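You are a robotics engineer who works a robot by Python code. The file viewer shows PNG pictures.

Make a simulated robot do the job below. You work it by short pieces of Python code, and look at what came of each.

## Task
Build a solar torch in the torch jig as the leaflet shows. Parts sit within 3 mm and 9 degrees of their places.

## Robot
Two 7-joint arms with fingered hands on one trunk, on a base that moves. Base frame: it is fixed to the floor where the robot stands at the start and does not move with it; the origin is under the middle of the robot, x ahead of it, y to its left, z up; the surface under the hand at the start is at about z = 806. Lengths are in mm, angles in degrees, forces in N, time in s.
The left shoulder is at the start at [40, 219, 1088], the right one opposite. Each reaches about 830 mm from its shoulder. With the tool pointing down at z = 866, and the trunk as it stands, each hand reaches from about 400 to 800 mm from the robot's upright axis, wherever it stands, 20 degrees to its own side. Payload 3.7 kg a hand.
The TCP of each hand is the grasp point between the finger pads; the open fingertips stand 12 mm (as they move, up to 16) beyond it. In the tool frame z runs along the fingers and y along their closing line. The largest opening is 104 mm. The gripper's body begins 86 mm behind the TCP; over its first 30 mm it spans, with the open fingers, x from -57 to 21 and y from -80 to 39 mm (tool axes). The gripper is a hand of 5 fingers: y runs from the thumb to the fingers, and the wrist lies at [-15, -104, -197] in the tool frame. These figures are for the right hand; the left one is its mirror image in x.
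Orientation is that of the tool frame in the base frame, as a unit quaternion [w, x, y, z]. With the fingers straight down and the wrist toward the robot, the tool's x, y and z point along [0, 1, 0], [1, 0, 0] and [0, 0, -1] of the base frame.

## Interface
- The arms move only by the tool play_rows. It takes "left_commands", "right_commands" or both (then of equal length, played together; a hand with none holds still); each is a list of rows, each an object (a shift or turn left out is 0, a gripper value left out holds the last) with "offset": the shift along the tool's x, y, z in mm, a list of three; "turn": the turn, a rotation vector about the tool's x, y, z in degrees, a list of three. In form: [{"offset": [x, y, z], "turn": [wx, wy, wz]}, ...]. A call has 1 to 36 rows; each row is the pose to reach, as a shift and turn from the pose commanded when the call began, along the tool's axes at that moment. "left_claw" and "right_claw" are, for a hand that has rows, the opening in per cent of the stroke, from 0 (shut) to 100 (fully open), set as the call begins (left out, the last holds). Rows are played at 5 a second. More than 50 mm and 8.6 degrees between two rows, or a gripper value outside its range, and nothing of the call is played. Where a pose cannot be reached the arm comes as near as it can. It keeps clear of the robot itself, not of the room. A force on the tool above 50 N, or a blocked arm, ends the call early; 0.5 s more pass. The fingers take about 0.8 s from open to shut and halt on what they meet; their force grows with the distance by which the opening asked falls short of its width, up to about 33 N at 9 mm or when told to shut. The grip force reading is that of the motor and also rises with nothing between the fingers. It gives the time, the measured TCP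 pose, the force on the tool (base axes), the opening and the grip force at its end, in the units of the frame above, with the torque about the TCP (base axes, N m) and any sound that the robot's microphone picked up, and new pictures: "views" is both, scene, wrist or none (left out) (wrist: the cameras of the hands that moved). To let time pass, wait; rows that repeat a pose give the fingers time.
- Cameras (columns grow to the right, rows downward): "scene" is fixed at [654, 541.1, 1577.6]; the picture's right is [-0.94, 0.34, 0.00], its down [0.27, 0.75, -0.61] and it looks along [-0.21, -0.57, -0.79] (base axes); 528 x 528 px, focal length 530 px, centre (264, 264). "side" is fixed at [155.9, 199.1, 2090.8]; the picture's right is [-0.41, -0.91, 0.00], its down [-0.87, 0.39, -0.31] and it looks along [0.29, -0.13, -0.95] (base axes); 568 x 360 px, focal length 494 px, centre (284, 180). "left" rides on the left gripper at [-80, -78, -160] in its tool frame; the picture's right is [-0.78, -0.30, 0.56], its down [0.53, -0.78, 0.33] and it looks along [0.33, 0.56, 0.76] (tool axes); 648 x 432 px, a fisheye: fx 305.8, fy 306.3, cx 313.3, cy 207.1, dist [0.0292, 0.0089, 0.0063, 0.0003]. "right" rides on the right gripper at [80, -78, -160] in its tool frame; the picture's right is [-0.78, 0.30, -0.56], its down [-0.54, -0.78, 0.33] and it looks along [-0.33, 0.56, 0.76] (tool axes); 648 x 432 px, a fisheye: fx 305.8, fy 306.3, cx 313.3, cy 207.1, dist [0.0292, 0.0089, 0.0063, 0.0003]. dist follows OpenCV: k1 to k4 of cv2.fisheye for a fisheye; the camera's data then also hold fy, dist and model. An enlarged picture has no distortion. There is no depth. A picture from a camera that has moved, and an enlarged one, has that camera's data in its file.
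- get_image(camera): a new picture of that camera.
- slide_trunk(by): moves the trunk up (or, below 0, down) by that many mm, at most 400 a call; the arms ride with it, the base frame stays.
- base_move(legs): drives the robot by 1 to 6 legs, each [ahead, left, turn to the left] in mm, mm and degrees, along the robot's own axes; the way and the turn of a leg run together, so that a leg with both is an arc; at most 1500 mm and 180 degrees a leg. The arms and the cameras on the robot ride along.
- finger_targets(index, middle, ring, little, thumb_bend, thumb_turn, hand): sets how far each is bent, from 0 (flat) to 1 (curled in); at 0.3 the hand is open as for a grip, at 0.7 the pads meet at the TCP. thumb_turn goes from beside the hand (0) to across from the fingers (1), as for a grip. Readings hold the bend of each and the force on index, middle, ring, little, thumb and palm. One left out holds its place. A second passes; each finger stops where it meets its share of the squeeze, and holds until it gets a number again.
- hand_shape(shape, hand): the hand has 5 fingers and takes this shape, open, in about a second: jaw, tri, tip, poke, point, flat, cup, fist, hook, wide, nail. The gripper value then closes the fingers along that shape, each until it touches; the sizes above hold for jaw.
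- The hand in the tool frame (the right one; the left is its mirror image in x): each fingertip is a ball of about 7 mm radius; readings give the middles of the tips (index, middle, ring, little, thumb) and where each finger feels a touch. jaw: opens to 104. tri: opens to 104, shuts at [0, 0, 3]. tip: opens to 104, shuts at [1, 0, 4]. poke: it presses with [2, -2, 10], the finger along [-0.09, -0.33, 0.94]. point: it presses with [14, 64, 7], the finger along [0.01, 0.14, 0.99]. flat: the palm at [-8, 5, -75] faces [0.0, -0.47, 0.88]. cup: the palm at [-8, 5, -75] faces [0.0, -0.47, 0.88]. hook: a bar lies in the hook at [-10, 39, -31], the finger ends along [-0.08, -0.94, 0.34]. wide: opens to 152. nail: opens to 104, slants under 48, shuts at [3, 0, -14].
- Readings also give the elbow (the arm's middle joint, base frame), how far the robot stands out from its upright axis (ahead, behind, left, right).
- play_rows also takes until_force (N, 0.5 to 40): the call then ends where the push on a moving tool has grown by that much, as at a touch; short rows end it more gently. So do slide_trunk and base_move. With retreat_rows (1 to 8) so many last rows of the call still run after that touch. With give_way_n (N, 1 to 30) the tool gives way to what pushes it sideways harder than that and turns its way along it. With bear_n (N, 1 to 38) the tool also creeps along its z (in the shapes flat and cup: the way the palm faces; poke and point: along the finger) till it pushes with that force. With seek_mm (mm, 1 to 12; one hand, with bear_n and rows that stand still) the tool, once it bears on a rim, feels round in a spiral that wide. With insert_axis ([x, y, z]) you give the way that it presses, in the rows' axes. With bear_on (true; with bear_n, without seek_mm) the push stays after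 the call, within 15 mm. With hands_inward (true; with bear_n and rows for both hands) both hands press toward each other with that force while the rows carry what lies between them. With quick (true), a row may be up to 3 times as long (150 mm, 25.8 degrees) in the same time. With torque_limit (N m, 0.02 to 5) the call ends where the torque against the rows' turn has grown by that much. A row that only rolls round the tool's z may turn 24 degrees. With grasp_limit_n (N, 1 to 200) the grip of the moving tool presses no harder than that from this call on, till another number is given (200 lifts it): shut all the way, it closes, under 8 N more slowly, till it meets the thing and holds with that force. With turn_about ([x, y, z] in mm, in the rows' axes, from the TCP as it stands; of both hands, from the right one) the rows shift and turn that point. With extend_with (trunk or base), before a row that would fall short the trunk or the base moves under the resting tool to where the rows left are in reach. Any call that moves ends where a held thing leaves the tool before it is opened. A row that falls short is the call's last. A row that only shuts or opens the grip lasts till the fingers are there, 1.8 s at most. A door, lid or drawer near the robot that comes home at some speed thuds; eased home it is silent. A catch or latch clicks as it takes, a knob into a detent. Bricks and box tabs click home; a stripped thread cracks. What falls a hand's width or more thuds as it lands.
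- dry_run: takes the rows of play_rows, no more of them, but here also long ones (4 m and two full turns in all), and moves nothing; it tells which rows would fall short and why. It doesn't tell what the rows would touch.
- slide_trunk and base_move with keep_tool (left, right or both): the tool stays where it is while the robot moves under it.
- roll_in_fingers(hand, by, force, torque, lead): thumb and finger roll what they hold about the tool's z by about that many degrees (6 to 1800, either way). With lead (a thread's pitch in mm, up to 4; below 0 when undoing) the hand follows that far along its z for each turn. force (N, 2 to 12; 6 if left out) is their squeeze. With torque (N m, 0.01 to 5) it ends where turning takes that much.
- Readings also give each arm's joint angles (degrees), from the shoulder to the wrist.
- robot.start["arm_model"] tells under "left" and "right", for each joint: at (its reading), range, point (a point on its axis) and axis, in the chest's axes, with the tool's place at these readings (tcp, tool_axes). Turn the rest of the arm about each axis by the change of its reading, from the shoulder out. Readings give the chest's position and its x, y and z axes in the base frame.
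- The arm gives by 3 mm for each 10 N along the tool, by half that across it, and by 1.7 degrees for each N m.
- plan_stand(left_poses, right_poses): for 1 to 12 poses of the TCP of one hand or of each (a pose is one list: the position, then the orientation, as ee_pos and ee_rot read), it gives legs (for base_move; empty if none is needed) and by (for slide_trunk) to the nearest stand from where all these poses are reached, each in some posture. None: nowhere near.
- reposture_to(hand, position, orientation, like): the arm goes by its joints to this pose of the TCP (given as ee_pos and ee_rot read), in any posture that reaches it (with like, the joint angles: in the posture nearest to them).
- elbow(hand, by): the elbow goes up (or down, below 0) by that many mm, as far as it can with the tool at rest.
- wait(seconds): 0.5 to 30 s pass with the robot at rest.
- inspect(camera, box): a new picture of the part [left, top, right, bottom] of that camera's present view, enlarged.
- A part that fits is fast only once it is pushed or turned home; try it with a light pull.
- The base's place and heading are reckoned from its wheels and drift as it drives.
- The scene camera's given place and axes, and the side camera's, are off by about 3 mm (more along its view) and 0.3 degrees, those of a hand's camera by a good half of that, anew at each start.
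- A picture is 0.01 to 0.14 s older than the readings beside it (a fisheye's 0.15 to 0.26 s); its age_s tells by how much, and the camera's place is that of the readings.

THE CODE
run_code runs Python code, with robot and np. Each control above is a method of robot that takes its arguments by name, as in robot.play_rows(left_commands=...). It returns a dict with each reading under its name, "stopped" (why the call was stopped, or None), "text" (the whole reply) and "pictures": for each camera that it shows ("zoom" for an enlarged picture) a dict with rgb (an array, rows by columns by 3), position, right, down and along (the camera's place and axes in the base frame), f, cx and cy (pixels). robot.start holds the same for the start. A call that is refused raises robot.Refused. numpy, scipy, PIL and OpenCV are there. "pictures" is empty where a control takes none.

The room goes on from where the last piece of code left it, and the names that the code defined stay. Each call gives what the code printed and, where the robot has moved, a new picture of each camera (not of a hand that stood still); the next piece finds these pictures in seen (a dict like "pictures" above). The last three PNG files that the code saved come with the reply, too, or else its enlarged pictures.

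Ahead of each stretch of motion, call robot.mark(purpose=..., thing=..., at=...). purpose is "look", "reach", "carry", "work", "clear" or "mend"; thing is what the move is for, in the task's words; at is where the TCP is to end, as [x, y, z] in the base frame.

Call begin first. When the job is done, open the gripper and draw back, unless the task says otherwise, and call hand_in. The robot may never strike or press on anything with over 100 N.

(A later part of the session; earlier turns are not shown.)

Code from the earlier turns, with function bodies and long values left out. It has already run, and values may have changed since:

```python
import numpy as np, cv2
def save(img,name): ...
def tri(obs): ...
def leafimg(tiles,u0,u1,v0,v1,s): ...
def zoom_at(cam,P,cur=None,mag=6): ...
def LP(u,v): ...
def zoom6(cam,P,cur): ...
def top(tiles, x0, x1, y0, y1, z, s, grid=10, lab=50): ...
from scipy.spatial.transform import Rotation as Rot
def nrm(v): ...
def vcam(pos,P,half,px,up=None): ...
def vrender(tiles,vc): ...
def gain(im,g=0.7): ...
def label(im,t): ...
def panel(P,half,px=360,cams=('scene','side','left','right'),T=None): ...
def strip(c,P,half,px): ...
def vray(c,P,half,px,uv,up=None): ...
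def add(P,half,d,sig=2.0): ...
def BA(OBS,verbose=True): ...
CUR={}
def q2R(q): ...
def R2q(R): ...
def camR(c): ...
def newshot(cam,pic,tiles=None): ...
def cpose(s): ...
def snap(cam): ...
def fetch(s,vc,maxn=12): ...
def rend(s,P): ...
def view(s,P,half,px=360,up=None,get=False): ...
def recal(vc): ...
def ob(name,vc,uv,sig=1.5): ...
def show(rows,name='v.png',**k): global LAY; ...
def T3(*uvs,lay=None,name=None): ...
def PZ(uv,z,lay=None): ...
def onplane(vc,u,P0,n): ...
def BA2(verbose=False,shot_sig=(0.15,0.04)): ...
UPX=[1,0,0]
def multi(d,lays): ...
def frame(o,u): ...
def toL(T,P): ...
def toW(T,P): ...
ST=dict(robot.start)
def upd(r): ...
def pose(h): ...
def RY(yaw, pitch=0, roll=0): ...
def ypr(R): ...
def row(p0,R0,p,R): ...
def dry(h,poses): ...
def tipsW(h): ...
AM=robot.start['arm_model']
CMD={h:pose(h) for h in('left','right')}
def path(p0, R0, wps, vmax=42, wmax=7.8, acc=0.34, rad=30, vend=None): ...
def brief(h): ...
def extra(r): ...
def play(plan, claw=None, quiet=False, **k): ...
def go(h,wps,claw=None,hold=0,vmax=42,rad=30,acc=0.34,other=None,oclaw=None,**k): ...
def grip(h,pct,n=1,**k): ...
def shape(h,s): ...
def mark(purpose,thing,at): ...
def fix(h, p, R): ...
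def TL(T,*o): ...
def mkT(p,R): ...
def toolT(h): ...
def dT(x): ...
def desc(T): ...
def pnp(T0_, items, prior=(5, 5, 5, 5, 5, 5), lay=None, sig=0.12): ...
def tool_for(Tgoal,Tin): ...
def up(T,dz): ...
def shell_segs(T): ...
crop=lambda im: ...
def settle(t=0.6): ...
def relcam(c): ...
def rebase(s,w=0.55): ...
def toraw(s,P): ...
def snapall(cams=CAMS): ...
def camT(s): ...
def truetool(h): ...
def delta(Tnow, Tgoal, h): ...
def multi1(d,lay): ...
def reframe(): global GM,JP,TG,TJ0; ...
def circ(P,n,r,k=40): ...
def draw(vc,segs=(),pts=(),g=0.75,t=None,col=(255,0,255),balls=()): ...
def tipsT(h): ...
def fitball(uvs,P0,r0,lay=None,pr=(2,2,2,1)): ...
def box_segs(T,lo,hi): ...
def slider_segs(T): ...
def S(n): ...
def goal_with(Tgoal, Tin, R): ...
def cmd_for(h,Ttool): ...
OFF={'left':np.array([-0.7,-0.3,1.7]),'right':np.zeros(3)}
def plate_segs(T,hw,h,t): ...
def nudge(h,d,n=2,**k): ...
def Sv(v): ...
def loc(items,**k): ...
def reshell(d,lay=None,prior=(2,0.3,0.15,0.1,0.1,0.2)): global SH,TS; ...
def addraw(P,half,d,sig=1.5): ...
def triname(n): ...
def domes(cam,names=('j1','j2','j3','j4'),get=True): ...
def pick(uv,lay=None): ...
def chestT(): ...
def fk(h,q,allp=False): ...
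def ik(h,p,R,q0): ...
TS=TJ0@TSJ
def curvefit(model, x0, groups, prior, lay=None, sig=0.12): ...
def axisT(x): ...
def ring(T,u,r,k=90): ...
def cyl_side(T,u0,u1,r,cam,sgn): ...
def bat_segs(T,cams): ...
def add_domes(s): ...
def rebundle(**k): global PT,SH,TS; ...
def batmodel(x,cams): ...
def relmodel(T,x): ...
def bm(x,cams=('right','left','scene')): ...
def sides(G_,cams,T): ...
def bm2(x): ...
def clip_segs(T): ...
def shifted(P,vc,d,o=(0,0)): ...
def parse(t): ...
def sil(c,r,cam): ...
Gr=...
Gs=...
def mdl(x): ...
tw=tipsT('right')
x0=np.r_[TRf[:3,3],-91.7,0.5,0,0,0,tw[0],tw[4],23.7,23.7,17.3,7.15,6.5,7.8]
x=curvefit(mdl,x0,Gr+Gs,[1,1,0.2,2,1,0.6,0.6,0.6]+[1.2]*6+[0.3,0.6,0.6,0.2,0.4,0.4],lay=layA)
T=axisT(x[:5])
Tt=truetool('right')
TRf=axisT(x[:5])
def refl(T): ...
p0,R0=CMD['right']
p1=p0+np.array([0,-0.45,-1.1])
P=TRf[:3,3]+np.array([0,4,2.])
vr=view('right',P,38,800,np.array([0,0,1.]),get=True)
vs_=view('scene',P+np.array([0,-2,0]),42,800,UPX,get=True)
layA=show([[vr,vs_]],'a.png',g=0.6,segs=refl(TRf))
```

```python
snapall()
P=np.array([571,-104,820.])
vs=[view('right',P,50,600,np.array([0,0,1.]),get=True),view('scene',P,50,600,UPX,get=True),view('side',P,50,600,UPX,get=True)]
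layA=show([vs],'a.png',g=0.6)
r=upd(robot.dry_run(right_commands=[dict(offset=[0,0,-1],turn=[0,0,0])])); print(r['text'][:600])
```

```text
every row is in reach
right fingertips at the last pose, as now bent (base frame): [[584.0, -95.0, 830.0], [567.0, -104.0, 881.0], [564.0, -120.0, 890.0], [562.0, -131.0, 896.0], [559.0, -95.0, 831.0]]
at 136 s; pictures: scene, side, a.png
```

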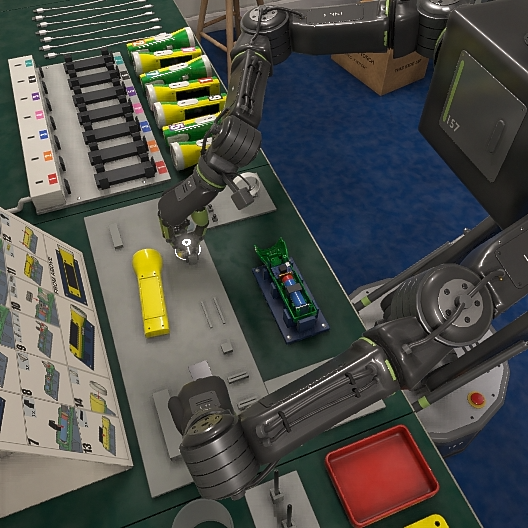

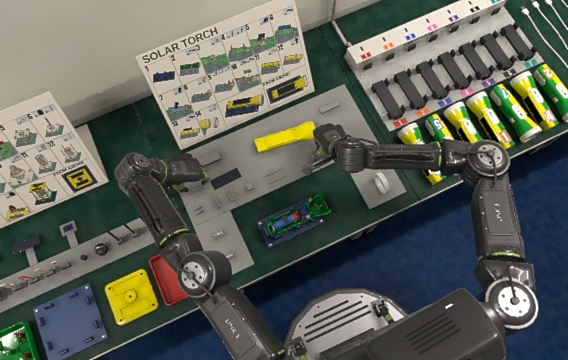

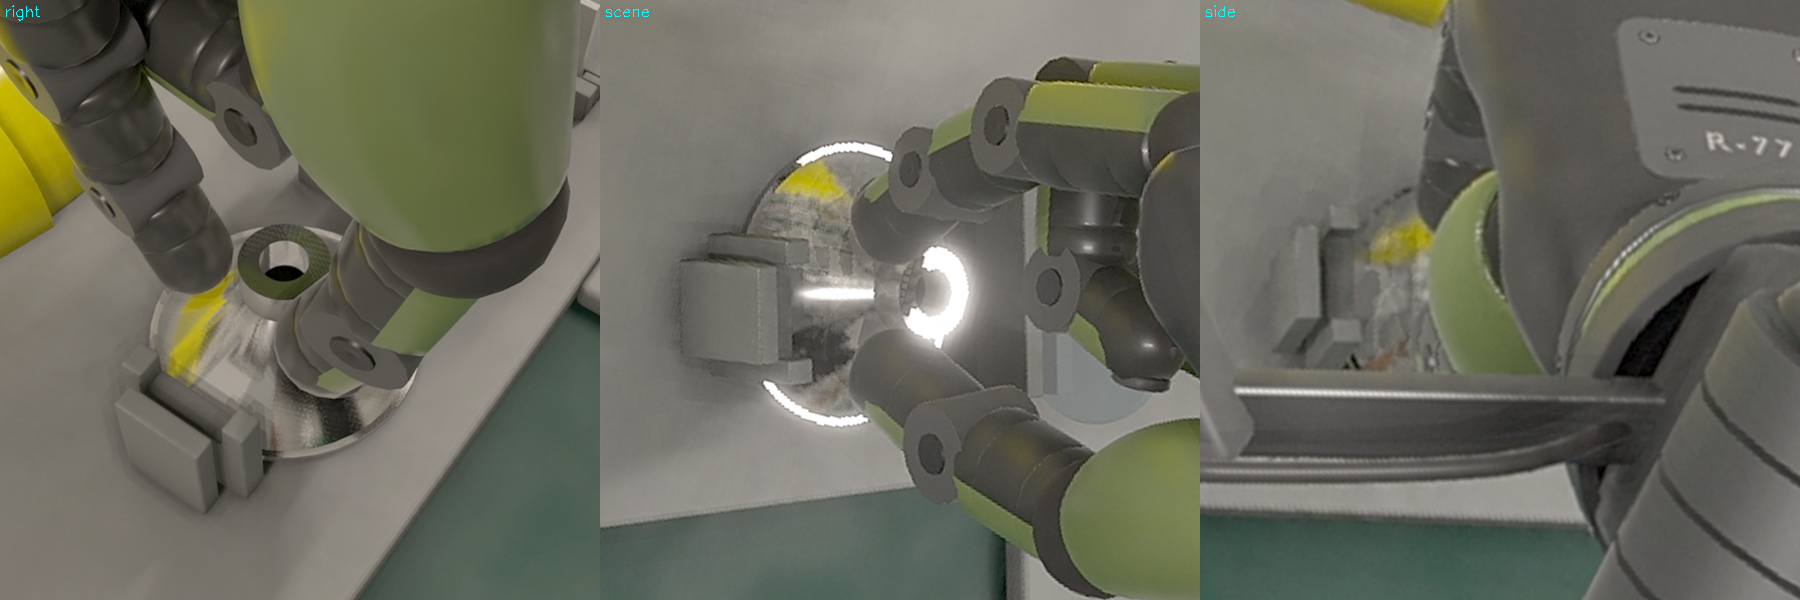

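```python
def vT(x):  # mouth-down reflector: x=(x,y,z,tilt about X, tilt about Y)
    R=Rot.from_euler('xy',x[3:5],degrees=True).as_matrix()@np.array([[0,0,1],[0,1,0],[-1,0,0.]]); return mkT(x[:3],R)
G=[[(770,390),(830,426),(865,421)],[(150,325),(165,287),(800,163),(845,145),(885,153),(760,203)],[],[(238,262),(255,234),(290,224),(322,238),(330,262),(310,290),(275,300),(247,287)],[(250,308),(280,321)]]
G[0]+=[(290,459),(340,451),(390,421),(414,380)]
xv=curvefit(lambda x:refl(vT(x)),[571,-103,807,0,0],G,(4,6,0.3,4,4),lay=layA)
layA=show([vs],'a.png',g=0.6,segs=refl(vT(xv)))
print(AM['right']['range'],AM['left']['range'],ST['right_joint angles'],ST['left_joint angles'])
```

```text
fit [ 572.87 -102.15  807.54    1.04    0.85] sd [0.06 0.17 0.18 0.52 0.29] res [ 0.26 -0.14 -0.01  0.52  0.18 -0.14  0.16 -0.09 -0.26  0.18  0.1   0.29 -0.51  0.26  0.43  0.12 -0.08  0.09  0.26 -0.3  -0.24  0.17  0.06]
[[-66.0, 170.0], [-23.0, 147.0], [-147.0, 147.0], [2.0, 144.0], [-164.0, 164.0], [-115.0, 115.0], [-172.0, 172.0]] [[-66.0, 170.0], [-23.0, 147.0], [-147.0, 147.0], [2.0, 144.0], [-164.0, 164.0], [-115.0, 115.0], [-172.0, 172.0]] [80.7, 30.3, -88.9, 94.6, 46.4, -73.6, 73.1] [83.0, 17.0, -62.4, 8.3, 100.2, -93.8, -99.9]
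at 136 s; pictures: a.png
```

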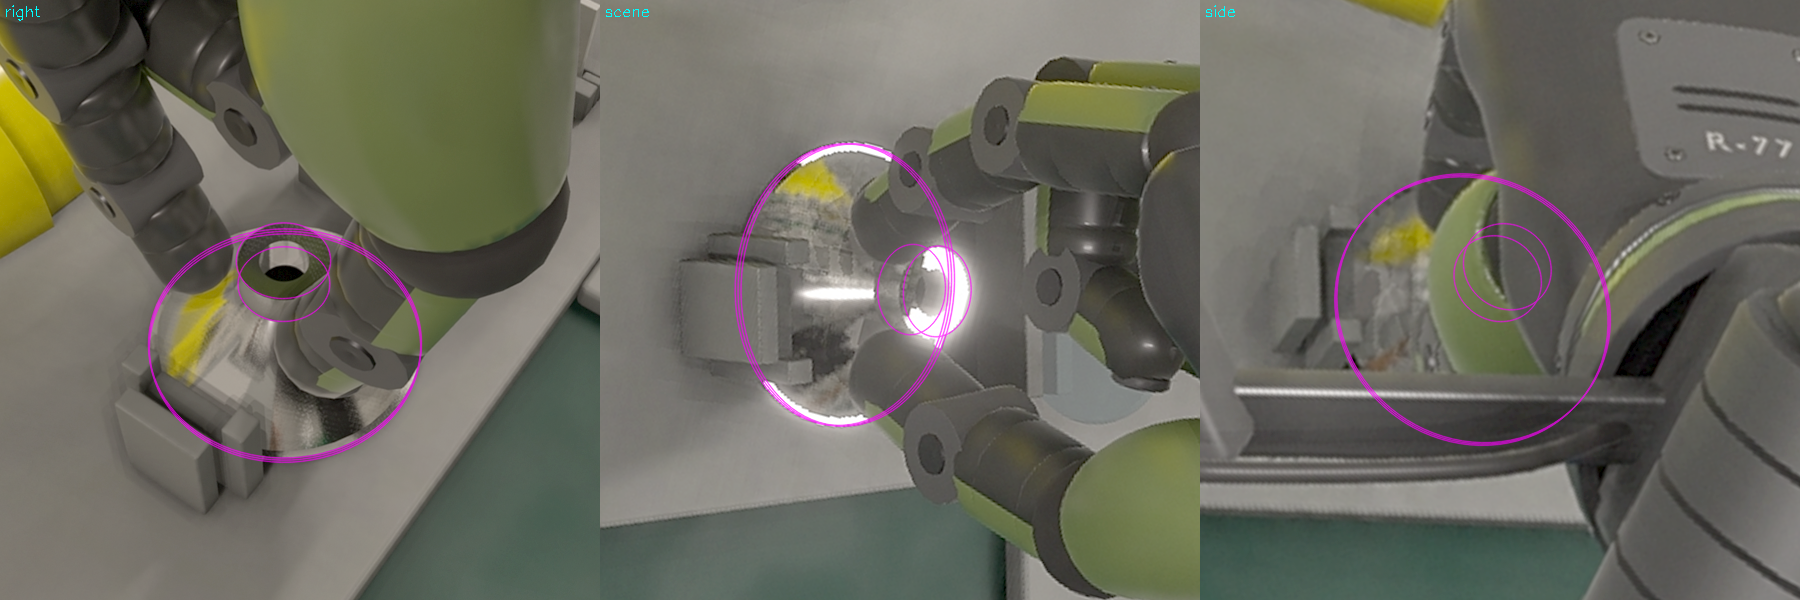

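```python
def ikbest(h,p,R,q0=None,tries=0):
    q0=np.array(ST[h+'_joint angles']) if q0 is None else q0
    q,e=ik(h,p,R,q0); lo,hi=np.array(AM[h]['range']).T
    return q,e,np.minimum(q-lo,hi-q).min()
NK=np.array([572.5,-102.3,828.0]); NG=toW(TS,[134.8,0,7])
print(NG)
for th in (30,40,50,60):
    R=RY(1.4,0,-(90-th)); q,e,m=ikbest('right',NG-3.5*R[:,2],R); print('R place',th,np.round(q),round(e,1),round(m),fk('right',q,True)[1][3].round())
    for yaw in (-90,-60,-30,0,30,60,90):
        R=RY(yaw,0,th); q,e,m=ikbest('right',NK-3.5*R[:,2],R); print('   pick',th,yaw,np.round(q),round(e,1),round(m))
```

```text
[434.13 -17.04 849.86]
R place 30 [  96.  -18. -121.   83.   65. -115.   76.] 0.0 0 [ 336. -105. 1114.]
   pick 30 -90 [  73.   12.  -84.   83.   33. -115.  161.] 0.0 0
   pick 30 -60 [ 67.  26. -79. 100.  23. -98. 136.] 0.0 17
   pick 30 -30 [ 66.  39. -78. 105.  29. -70. 112.] 0.0 39
   pick 30 0 [ 70.  44. -81.  96.  58. -43.  69.] 0.0 48
   pick 30 30 [ 61.  35. -59.  75.  91. -57.   5.] 0.0 58
   pick 30 60 [ 68.  17. -49.  39.  96. -85. -37.] 0.1 30
   pick 30 90 [  80.    2.  -50.    8.   90. -100.  -73.] 26.8 6
R place 40 [  94.  -11. -113.   90.   59. -115.   79.] 0.0 0 [ 349. -144. 1107.]
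   pick 40 -90 [  42.    2.  -48.   88.  -23. -115.  133.] 0.0 0
   pick 40 -60 [ 60.  29. -77. 105.  12. -94. 142.] 0.0 21
   pick 40 -30 [ 59.  42. -74. 107.  22. -61. 117.] 0.0 37
   pick 40 0 [ 66.  47. -79.  94.  65. -33.  65.] 0.0 50
   pick 40 30 [ 56.  32. -49.  67.  97. -62.  -1.] 0.0 53
   pick 40 60 [ 76.   7. -43.   8.  95. -93. -49.] 2.8 6
   pick 40 90 [  79.    3.  -51.    8.   93. -102.  -68.] 47.0 6
R place 50 [  90.   -3. -105.   97.   53. -115.   81.] 0.0 0 [ 356. -184. 1088.]
   pick 50 -90 [  49.   10.  -66.   91.  -13. -115.  153.] 0.0 0
   pick 50 -60 [ 54.  31. -75. 108.   1. -89. 148.] 0.0 24
   pick 50 -30 [ 49.  44. -66. 108.  14. -52. 121.] 0.0 36
   pick 50 0 [ 60.  48. -74.  91.  78. -25.  54.] 0.0 53
   pick 50 30 [ 53.  28. -41.  59. 101. -68.  -6.] 0.0 47
   pick 50 60 [ 74.   8. -41.   8.  97. -95. -46.] 19.1 6
   pick 50 90 [  78.    3.  -50.    8.   95. -104.  -62.] 66.4 6
R place 60 [  87.    4.  -99.  103.   50. -112.   84.] 0.0 3 [ 357. -221. 1076.]
   pick 60 -90 [  55.   14.  -80.   92.   -9. -114.  170.] 0.0 1
   pick 60 -60 [ 48.  32. -75. 109. -11. -84. 155.] 0.0 17
   pick 60 -30 [ 34.  42. -52. 107.   8. -42. 120.] 0.0 37
   pick 60 0 [ 43.  44. -53.  88.  91. -28.  34.] 0.0 56
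   pick 60 30 [ 51.  24. -34.  50. 105. -73. -10.] 0.0 42
   pick 60 60 [ 72.   9. -38.   8. 100. -97. -41.] 34.2 6
   pick 60 90 [  77.    4.  -51.    8.   99. -106.  -56.] 84.8 6
at 136 s; pictures: none, as the robot has not moved
```

```python
P=np.array([570,20,807.])
grid=[[(x,y,807) for y in (-260,300)] for x in range(400,751,50)]+[[(x,y,807) for x in (400,750)] for y in range(-250,301,50)]
v1=view('side',P,260,1000,UPX,get=True); v2=view('scene',P,260,1000,UPX,get=True)
layM=show([[v1,v2]],'a.png',g=0.75,segs=grid,pts=[(550,0,807),(600,0,807),(600,100,807)])
```

```text
at 136 s; pictures: a.png
```

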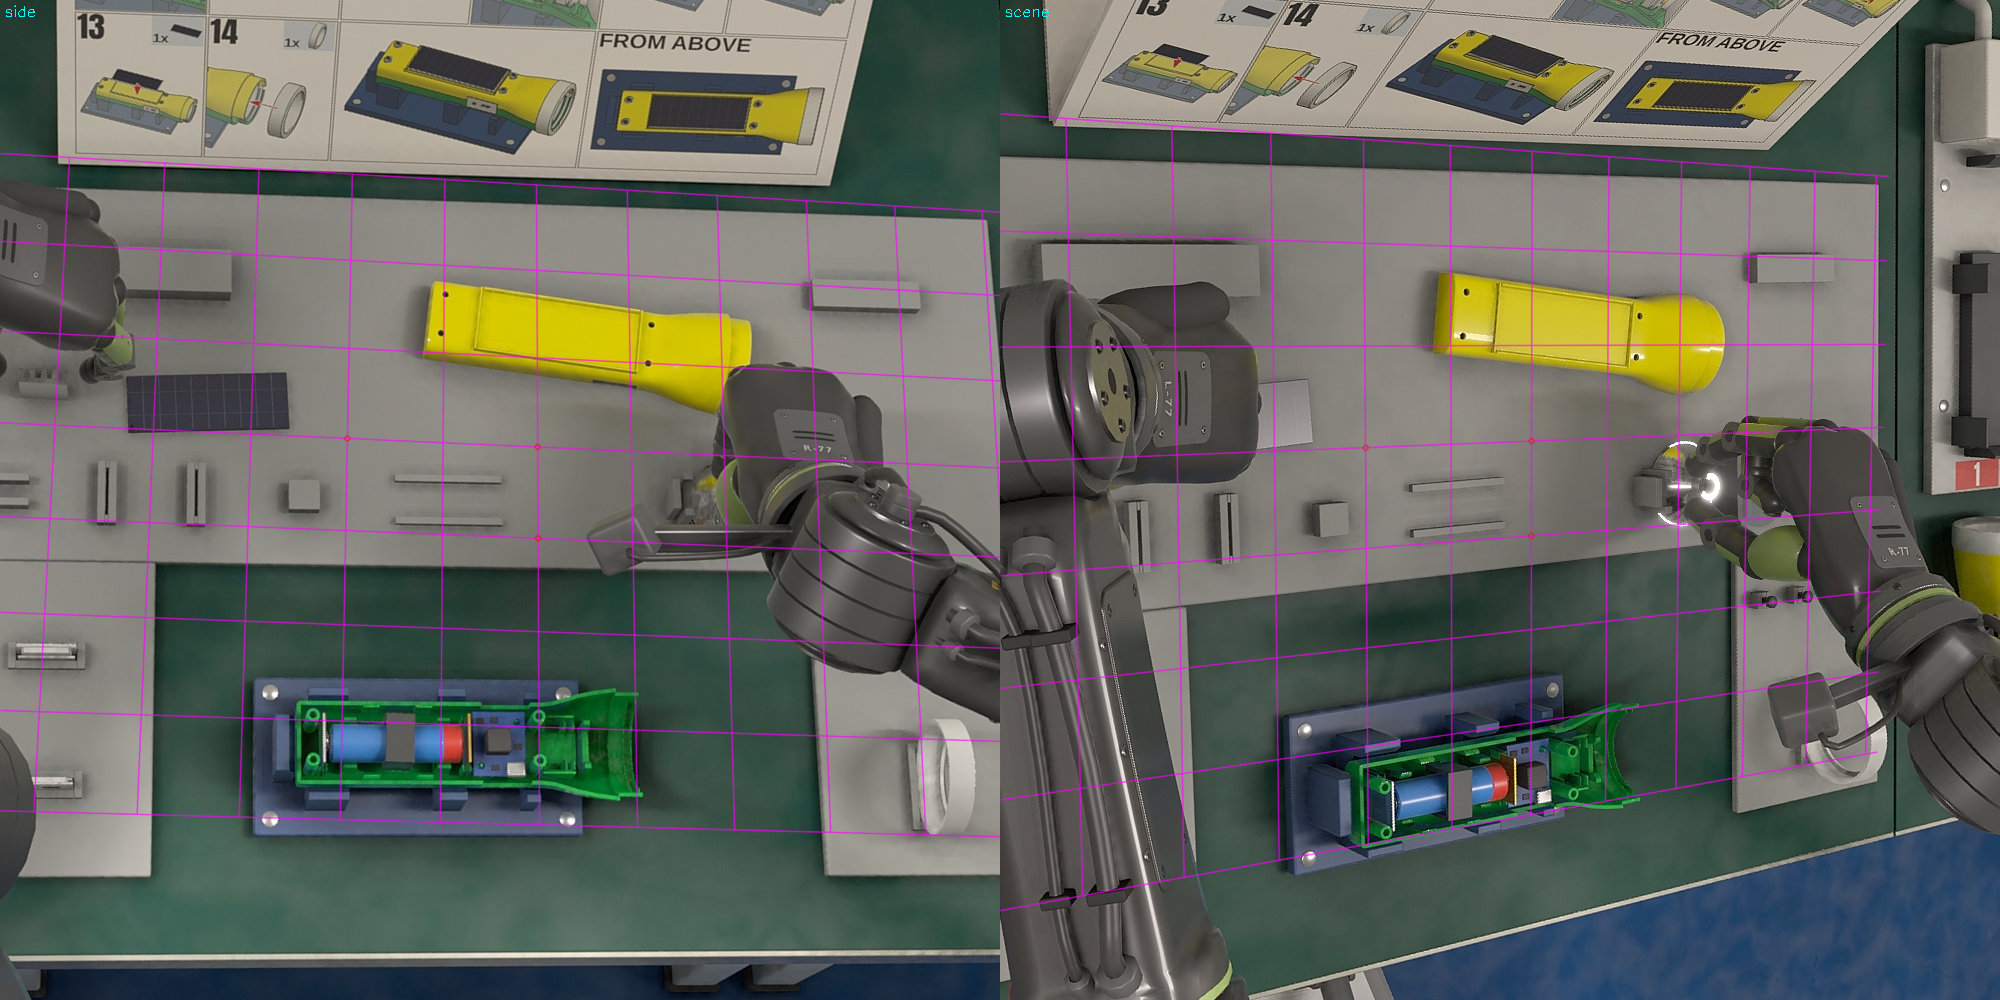

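```python
for lam in (25,30,35,40):
    R=RY(1.4,0,-lam); print(lam, dry('right',[(np.array([569,49,836.]),RY(0,0,57)),(np.array([560,40,880.]),RY(0,0,57)),(NG+[0,0,30]-3.5*R[:,2],R),(NG-3.5*R[:,2],R)])[:330].replace('\n',' | '))
Gr=[[(290,459),(340,451),(390,421),(414,380)],[(150,325),(165,287)],[(238,262),(255,234),(290,224),(322,238),(330,262),(310,290),(275,300),(247,287)],[(250,308),(280,321)]]
Gs=[[(770,390),(830,426),(865,421)],[(800,163),(845,145),(885,153),(760,203)],[],[]]
def mdl(x):
    T=vT(np.r_[x[:3],0,0]); c=[ring(T,0,23.7),ring(T,-1.5,23.7),ring(T,-23.7,7.5),ring(T,-17.3,7.5)]
    return [a+x[3:6] for a in c]+c
x=curvefit(mdl,[572.5,-102.3,807,0,0,0],Gr+Gs,(2,2,0.2,0.6,0.6,0.6),lay=layA)
Tt=truetool('right'); Tt[:3,3]-=x[3:6]; print(desc(Tt), 'neck top in tool',toL(Tt,np.r_[x[:2],x[2]+23.7]))
save(np.zeros((8,8,3),np.uint8),'v.png')
```

```text
25 every row is in reach | right fingertips at the last pose, as now bent (base frame): [[445.0, -16.0, 848.0], [429.0, -4.0, 898.0], [426.0, -15.0, 913.0], [425.0, -22.0, 923.0], [420.0, -17.0, 849.0]]
30 every row is in reach | right fingertips at the last pose, as now bent (base frame): [[445.0, -16.0, 848.0], [429.0, 0.0, 897.0], [426.0, -9.0, 913.0], [425.0, -16.0, 923.0], [420.0, -17.0, 849.0]]
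35 every row is in reach | right fingertips at the last pose, as now bent (base frame): [[445.0, -16.0, 848.0], [429.0, 4.0, 895.0], [426.0, -4.0, 912.0], [425.0, -9.0, 923.0], [420.0, -17.0, 849.0]]
40 every row is in reach | right fingertips at the last pose, as now bent (base frame): [[445.0, -17.0, 848.0], [428.0, 8.0, 893.0], [425.0, 2.0, 910.0], [425.0, -3.0, 922.0], [420.0, -17.0, 849.0]]
fit [ 572.72 -102.46  806.99    0.55   -0.28    0.15] sd [0.07 0.25 0.19 0.16 0.28 0.35] res [ 0.31 -0.03 -0.34  0.01 -0.12 -0.08  0.18  0.37  0.12 -0.07  0.15  0.44 -0.13 -0.17  0.14  0.11  0.64 -0.06 -0.05  0.1  -0.05  0.23 -0.4 ]
p=[571.97 -94.96 833.38] rot=[-129.94 -124.46   -0.43] neck top in tool [-7.47  1.06  2.66]
at 136 s; pictures: scene, side, v.png
```

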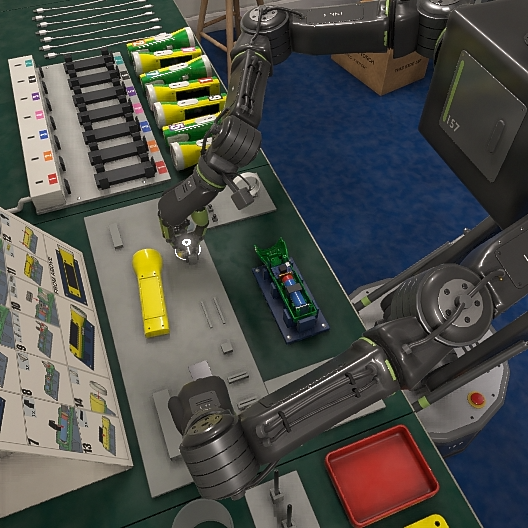

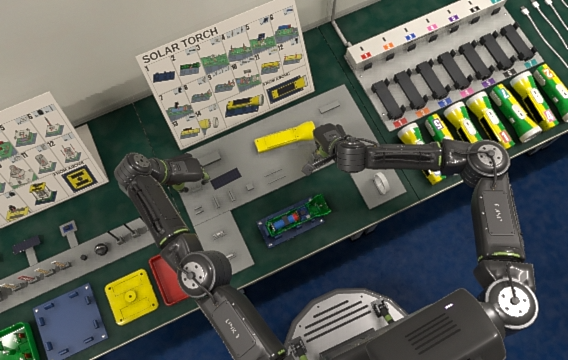

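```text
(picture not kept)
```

```python
p0,R0=CMD['right']; d=R0@np.array([-7.9,1.0,1.0])
mark('mend','reflector',p0+d)
r=play({'right':[(p0+d*f,R0) for f in (0,0.4,0.85,1,1,1)]},{'right':21})
print(ST['right_fingertips'])
snapall(['scene','right','side'])
P=np.array([572.7,-102.4,820.]); tw=tipsT('right'); print(tw[[0,4]],desc(truetool('right')))
TV=vT([572.7,-102.45,807,0,0])
vs=[view('right',P,34,850,np.array([0,0,1.]),get=True),view('scene',P,34,850,UPX,get=True)]
layA=show([vs],'a.png',g=0.6,segs=refl(TV),balls=[(tw[0],6.7),(tw[4],8)])
```

```text
right p=[ 572.2 -103.   833. ] ypr=[-2.43 -0.16  0.17] F=[ 0.1 -0.3 -0.1] gap=22.7 grip=0.1 ff=[0.1, 0.1, 0.0, 0.1, 0.0, 0.1] err [-0.78  1.88  1.4 ]
  t 138.2 stopped: None | left_mean force: [0.34, -0.29, 0.02] | right_mean force: [0.08, -0.33, -0.22] | right joints allow a turn about the tool's z of: [110.0, -130.0]
[[-0.1, 17.9, 3.7], [-9.2, -2.8, -46.9], [-24.1, -6.8, -55.2], [-35.6, -7.8, -61.9], [0.1, -18.7, 2.5]]
[[ 590.41 -104.01  829.38]
 [ 553.85 -102.25  830.48]] p=[ 572.52 -103.16  833.03] rot=[-129.91 -124.45   -0.5 ]
at 138 s; pictures: scene, right, side, a.png
```

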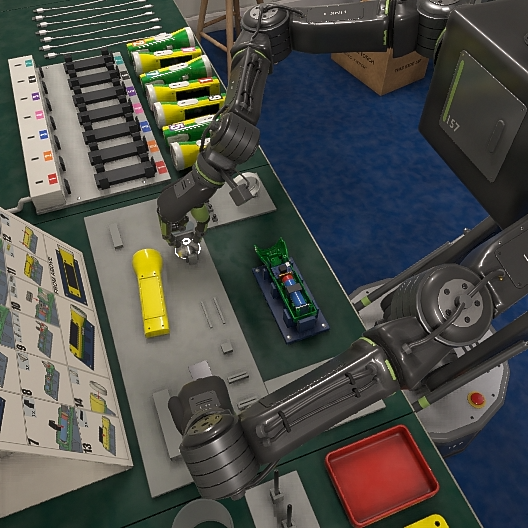

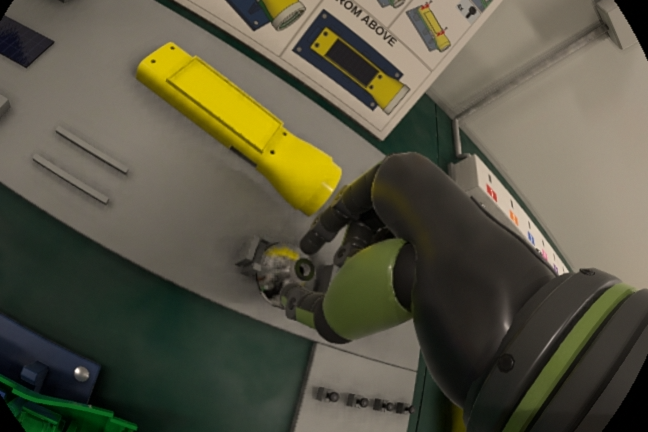

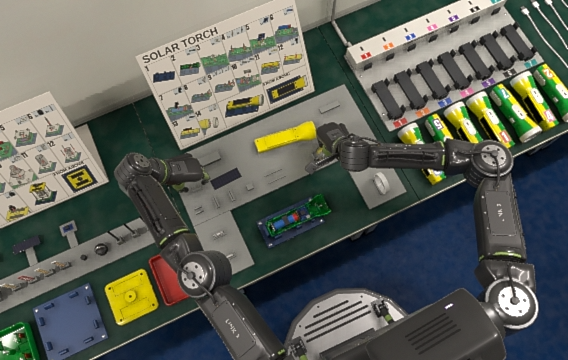

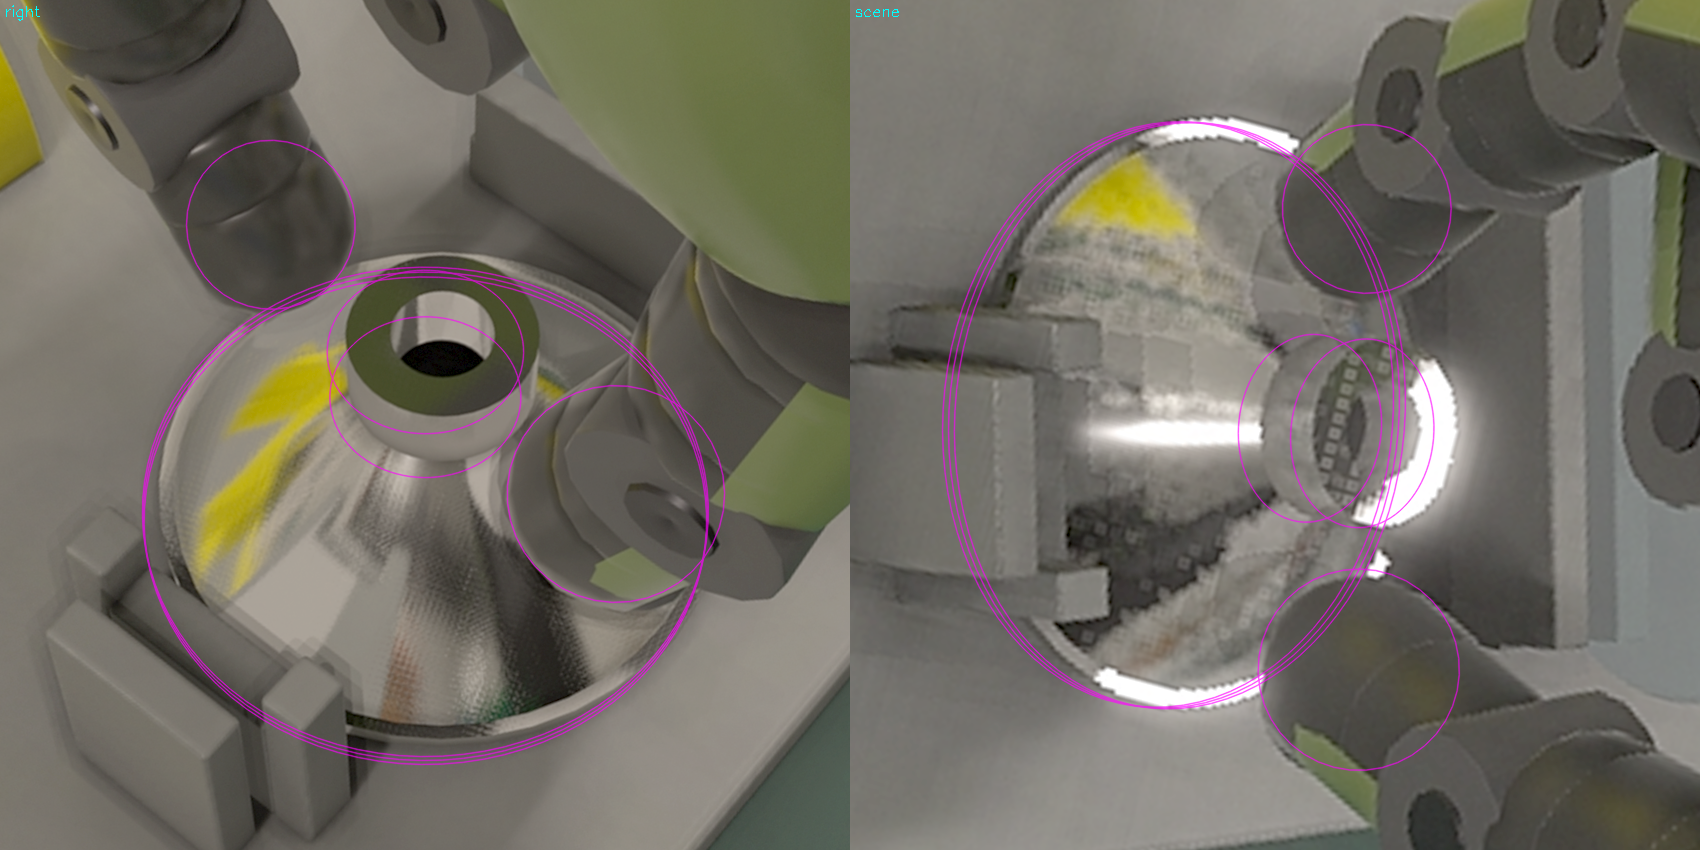

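```python
Gr=[[(430,741),(540,729),(640,676),(700,595),(175,565)],[(160,490),(180,395),(245,325),(440,252)],[(346,335),(365,283),(440,255),(510,277),(540,335),(515,392),(445,416),(375,393)],[(365,425),(400,452),(445,461),(490,450)],[(354,235),(335,283),(270,310),(215,297)],[(508,490),(522,550),(560,590),(520,435)]]
Gs=[[(1010,275),(1060,185),(1140,135),(1040,630),(1100,682),(1180,707)],[],[(1313,430),(1330,370),(1385,340),(1330,495),(1380,527)],[(1262,430),(1280,365),(1280,495)],[(1277,205),(1300,265),(1365,300),(1420,285)],[(1263,680),(1285,615),(1350,578),(1410,590),(1285,745)]]
def mdl(x):
    T=vT(np.r_[x[:3],0,0]); c=[ring(T,0,23.7),ring(T,-1.5,23.7),ring(T,-23.7,7.5),ring(T,-17.3,7.5)]; o=x[3:6]
    return [a+o for a in c]+[sil(x[6:9]+o,x[12],'right'),sil(x[9:12]+o,x[13],'right')]+c+[sil(x[6:9],x[12],'scene'),sil(x[9:12],x[13],'scene')]
x=curvefit(mdl,np.r_[572.5,-104.5,807,0,0,0,tw[0],tw[4],6.9,8.2],Gr+Gs,[2,2,0.2,0.6,0.6,0.6]+[1]*6+[0.3,0.4],lay=layA)
Tt=truetool('right'); Tt[:3,3]-=x[3:6]; print(desc(Tt), 'neck top in tool',toL(Tt,np.r_[x[:2],x[2]+23.7]),'balls',toL(Tt,x[6:9]),toL(Tt,x[9:12]))
save(np.zeros((8,8,3),np.uint8),'v.png')
```

```text
fit [ 572.61 -104.97  806.86    0.35    0.16   -0.34  590.48 -103.97  829.88  553.14 -102.07  831.42    7.2     8.13] sd [0.06 0.17 0.19 0.14 0.2  0.32 0.2  0.24 0.28 0.11 0.24 0.31 0.16 0.12] res [ 0.27  0.04 -0.14  0.02  0.26 -0.06 -0.4   0.24 -0.07  0.02 -0.16  0.09  0.06  0.05 -0.16 -0.06 -0.06  0.   -0.1  -0.14 -0.09  0.09 -0.12  0.25  0.05  0.09
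  0.06  0.01 -0.29  0.8  -0.04  0.14  0.54  0.36 -0.07 -0.07 -0.29  0.1   0.06 -0.01  0.04 -0.16 -0.04 -0.23  0.02 -0.08 -0.03  0.04 -0.03 -0.04  0.15 -0.06]
p=[ 572.18 -103.32  833.38] rot=[-129.91 -124.45   -0.5 ] neck top in tool [-1.64  0.5   2.81] balls [ 0.12 18.3   3.54] [  0.42 -19.08   1.91]
at 138 s; pictures: v.png
```

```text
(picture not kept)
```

```python
p0,R0=CMD['right']; d=R0@np.array([-1.8,0.5,1.6])
mark('mend','reflector',p0+d)
r=play({'right':[(p0+d*f,R0) for f in (0.7,1,1)]})
print(ST['right_fingertips'])
snapall(['scene','right'])
TV=vT([572.6,-104.97,806.9,0,0]); P=np.array([572.6,-105,822.]); tw=tipsT('right'); print(tw[[0,4]],desc(truetool('right')))
vs=[view('right',P,30,850,np.array([0,0,1.]),get=True),view('scene',P,30,850,UPX,get=True)]
layA=show([vs],'a.png',g=0.6,segs=refl(TV),balls=[(tw[0],7),(tw[4],8.1)])
```

```text
right p=[ 572.8 -105.2  830.8] ypr=[-2.43 -0.16  0.17] F=[0.1 0.  0. ] gap=22.7 grip=0.0 ff=[0.0, 0.1, 0.0, 0.1, 0.0, 0.1] err [-0.61  1.5   0.8 ]
  t 138.9 stopped: None | right joints allow a turn about the tool's z of: [110.0, -130.0]
[[-0.1, 17.9, 3.7], [-9.2, -2.8, -46.9], [-24.1, -6.8, -55.2], [-35.6, -7.8, -61.9], [0.1, -18.7, 2.5]]
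[[ 590.83 -106.47  827.05]
 [ 554.27 -104.72  828.18]] p=[ 572.94 -105.62  830.72] rot=[-129.87 -124.48   -0.42]
at 139 s; pictures: scene, side, a.png
```

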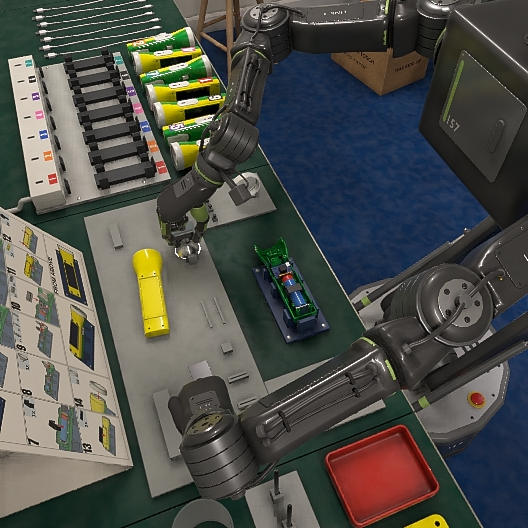

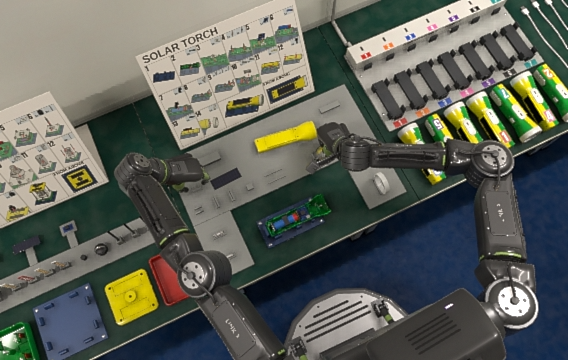

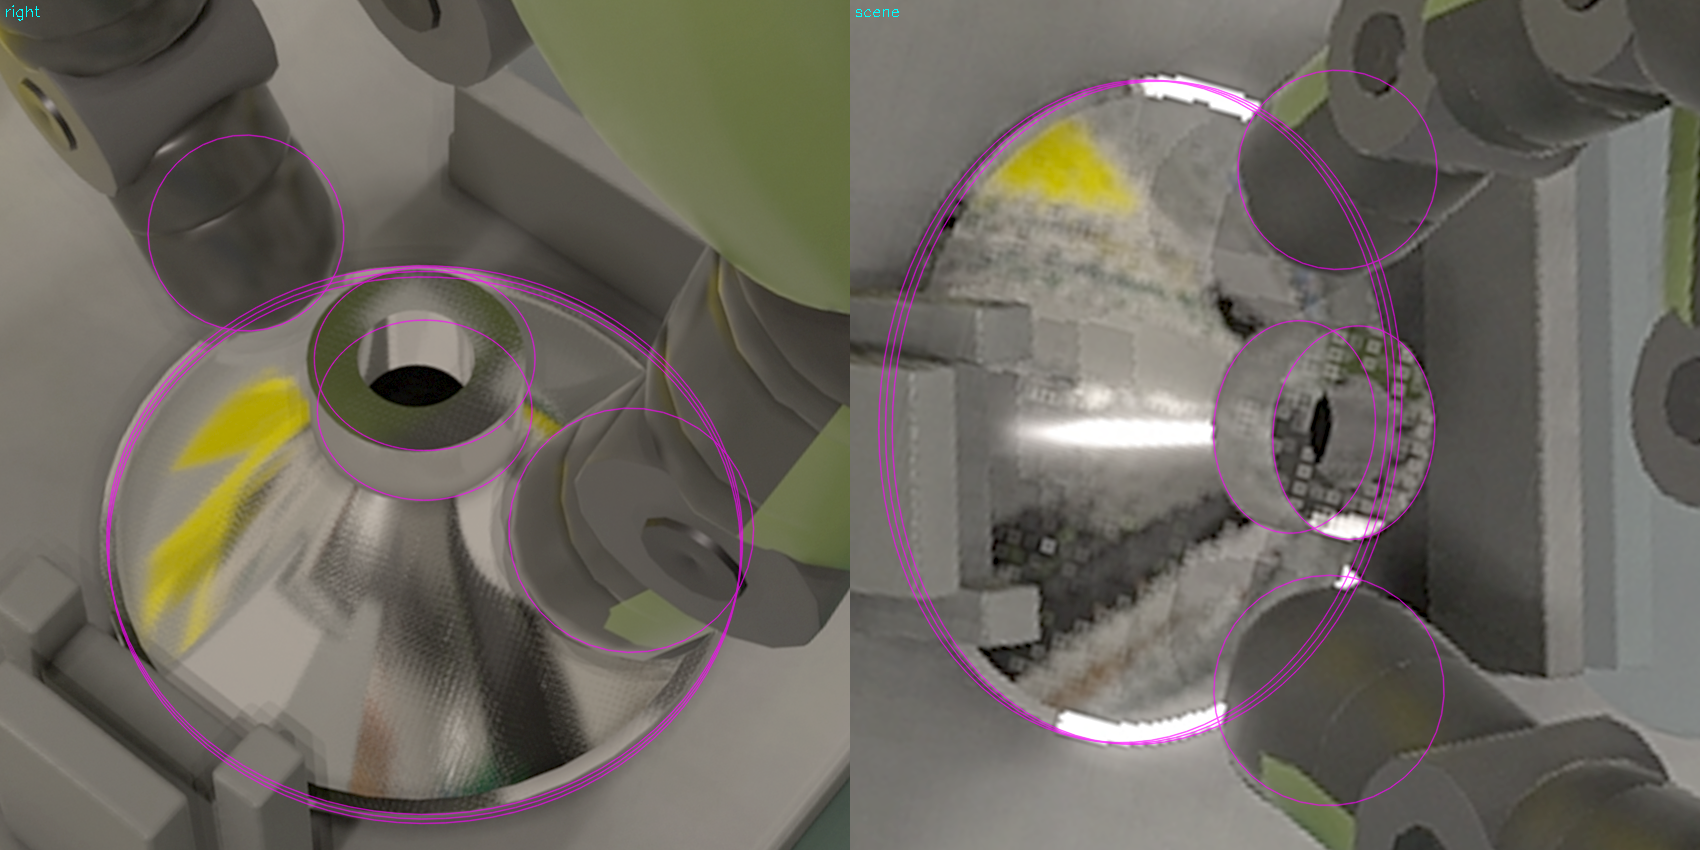

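```python
p0,R0=CMD['right']; d=np.array([0,0.3,0])
mark('mend','reflector',p0+d)
r=play({'right':[(p0+d,R0)]*5},{'right':0},grasp_limit_n=4)
print(ST['right_fingertips'])
snapall(['scene','right'])
tw=tipsT('right'); print(tw[[0,4]],desc(truetool('right')))
vs=[view('right',P,30,750,np.array([0,0,1.]),get=True),view('scene',P,30,750,UPX,get=True)]
layA=show([vs],'a.png',g=0.6,segs=refl(TV))
```

```text
right p=[ 572.8 -105.   831. ] ypr=[-2.43 -0.16  0.17] F=[0.3 0.2 0.3] gap=10.5 grip=3.7 ff=[4.2, 0.1, 0.0, 0.0, 4.1, 0.0] err [-0.61  1.4   1.  ]
  t 140.7 stopped: None | left_mean force: [0.16, 0.14, 0.13] | right_mean force: [-0.25, -0.17, -0.01] | right_touch: [[0.6, 5.6, 3.9], -, -, -, [0.8, -9.6, 2.7]] | right joints allow a turn about the tool's z of: [110.0, -130.0]
[[0.8, 10.8, 5.1], [-8.5, -2.9, -54.8], [-25.2, -5.8, -61.2], [-36.1, -6.9, -67.0], [-0.1, -14.4, 3.5]]
[[ 583.77 -105.05  825.85]
 [ 558.55 -104.89  827.4 ]] p=[ 572.93 -105.41  830.93] rot=[-129.87 -124.49   -0.43]
at 141 s; pictures: scene, right, side, a.png
```

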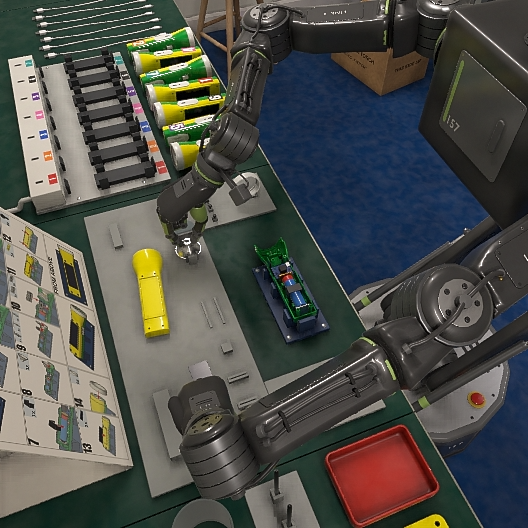

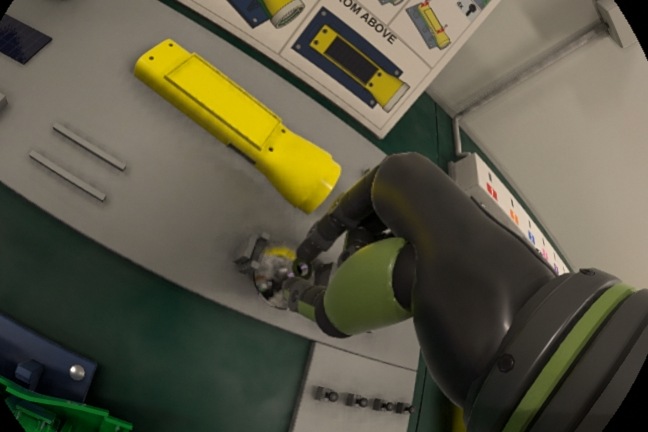

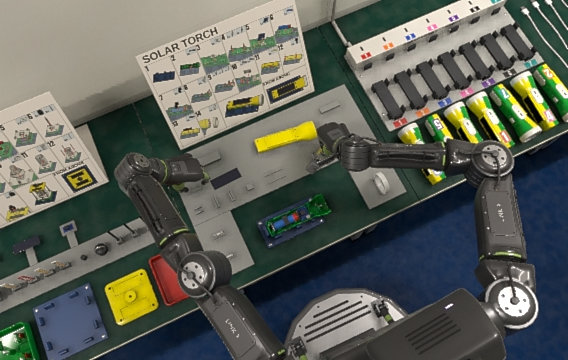

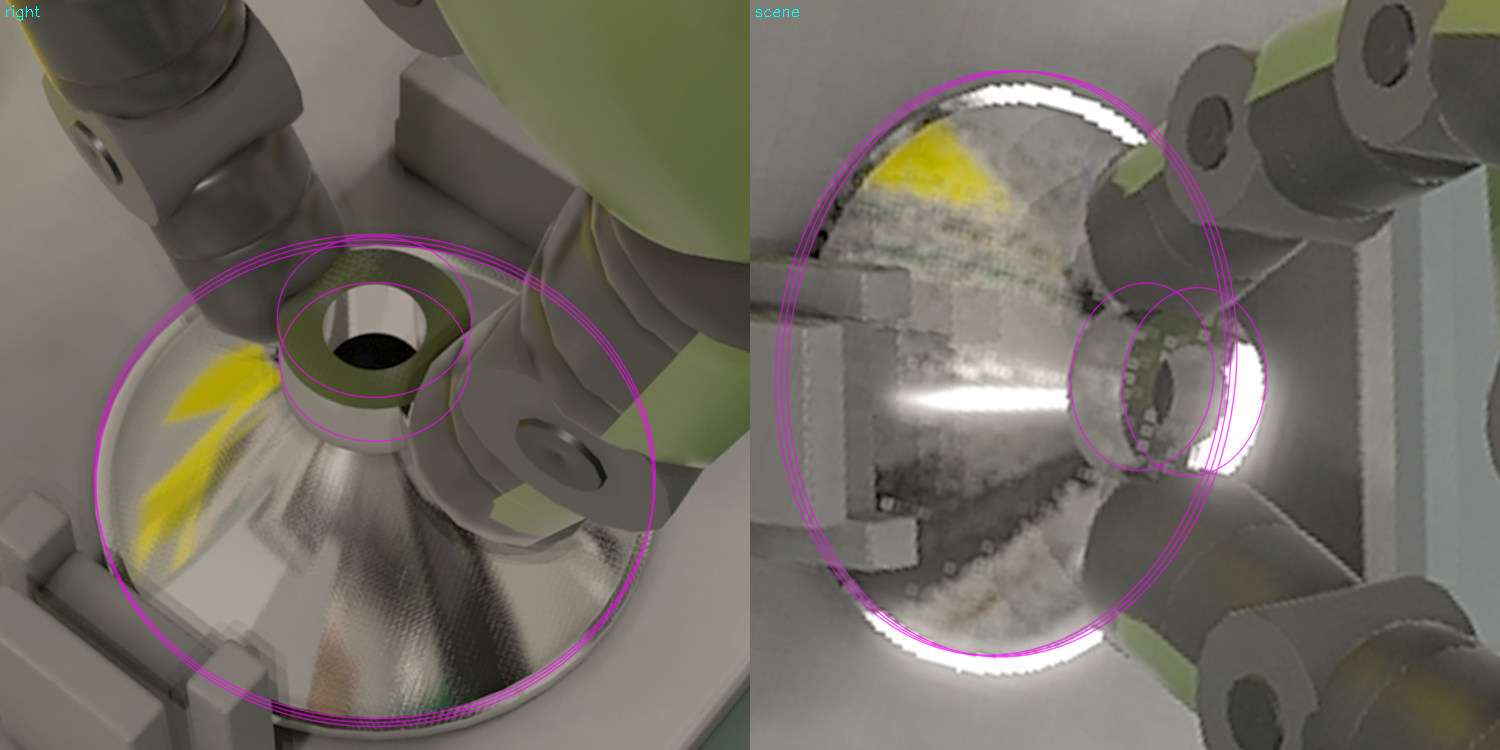

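```python
P=np.array([568,49,810.])
vs=[view(c,P,42,600,UPX,get=True) for c in('right','scene','side')]
layA=show([vs],'a.png',g=0.7)
```

```text
at 141 s; pictures: a.png
```

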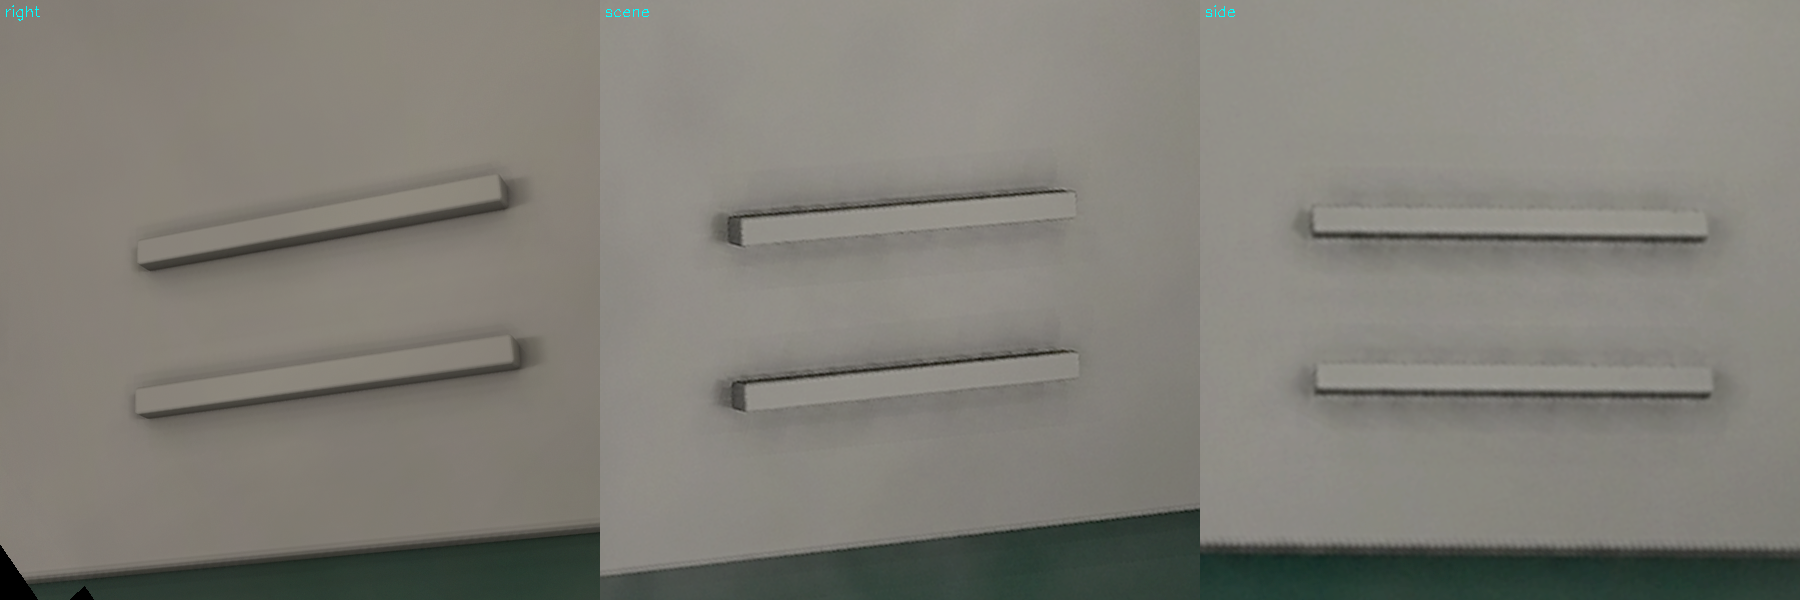

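```python
for u in [[(138,241),(742,219),(1314,206)],[(499,175),(1074,192),(1705,211)],[(138,414),(747,411),(1318,390)],[(514,362),(1078,377),(1712,394)]]:
    print(T3(*u))
print(CMD['right'][0], ypr(CMD['right'][1]))
```

```text
(array([580.61,  75.12, 810.35]), array([0.12, 0.1 , 0.19]))
(array([582.05,  19.83, 810.22]), array([0.13, 0.1 , 0.18]))
(array([553.94,  74.26, 810.02]), array([0.16, 0.16, 0.26]))
(array([555.45,  18.99, 810.06]), array([0.17, 0.07, 0.2 ]))
[ 573.41 -106.4   830.  ] [-2.3  0.  -0. ]
at 141 s; pictures: none, as the robot has not moved
```

```python
OFF['right']=np.array([-0.7,1.0,1.0])
p0,R0=CMD['right']; R1=RY(-8); pin=np.array([0.5,-1.9,0])
p1=np.array([568,47,831.0+3.2+0.2])-R1@pin-OFF['right']
mark('mend','reflector',p1)
r=go('right',[(p0+[0,0,10],R0,6),(p0+[0,0,42],R0,20),(p1+[0,0,40],R1),(p1+[0,0,5],R1,20),(p1+[0,0,0.8],R1,3)],rad=[3,12,25,2],hold=1)
print(ST['right_fingertips'])
snapall(['scene','right','side'])
TV=vT([568,47,810.9,0,0]); P=np.array([568,47,824.])
vs=[view('right',P,32,750,np.array([0,0,1.]),get=True),view('scene',P,32,750,UPX,get=True)]
layA=show([vs],'a.png',g=0.6,segs=refl(TV))
```

```text
right p=[572.1  47.7 834.8] ypr=[-7.7  -0.08  0.09] F=[-0.8 -0.3  0.4] gap=9.7 grip=4.6 ff=[4.4, 0.0, 0.1, 0.0, 4.5, 0.0] err [1.59 2.46 0.6 ]
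  t 143.5 stopped: None | right_touch: [[0.7, 7.0, 5.6], -, -, -, [0.9, -7.6, 2.6]] | right joints allow a turn about the tool's z of: [60.0, -110.0]
[[0.8, 10.8, 5.1], [-8.5, -2.9, -54.8], [-25.4, -5.0, -63.4], [-36.6, -6.4, -67.7], [-0.1, -13.9, 3.0]]
at 143 s; pictures: scene, right, side, a.png
```

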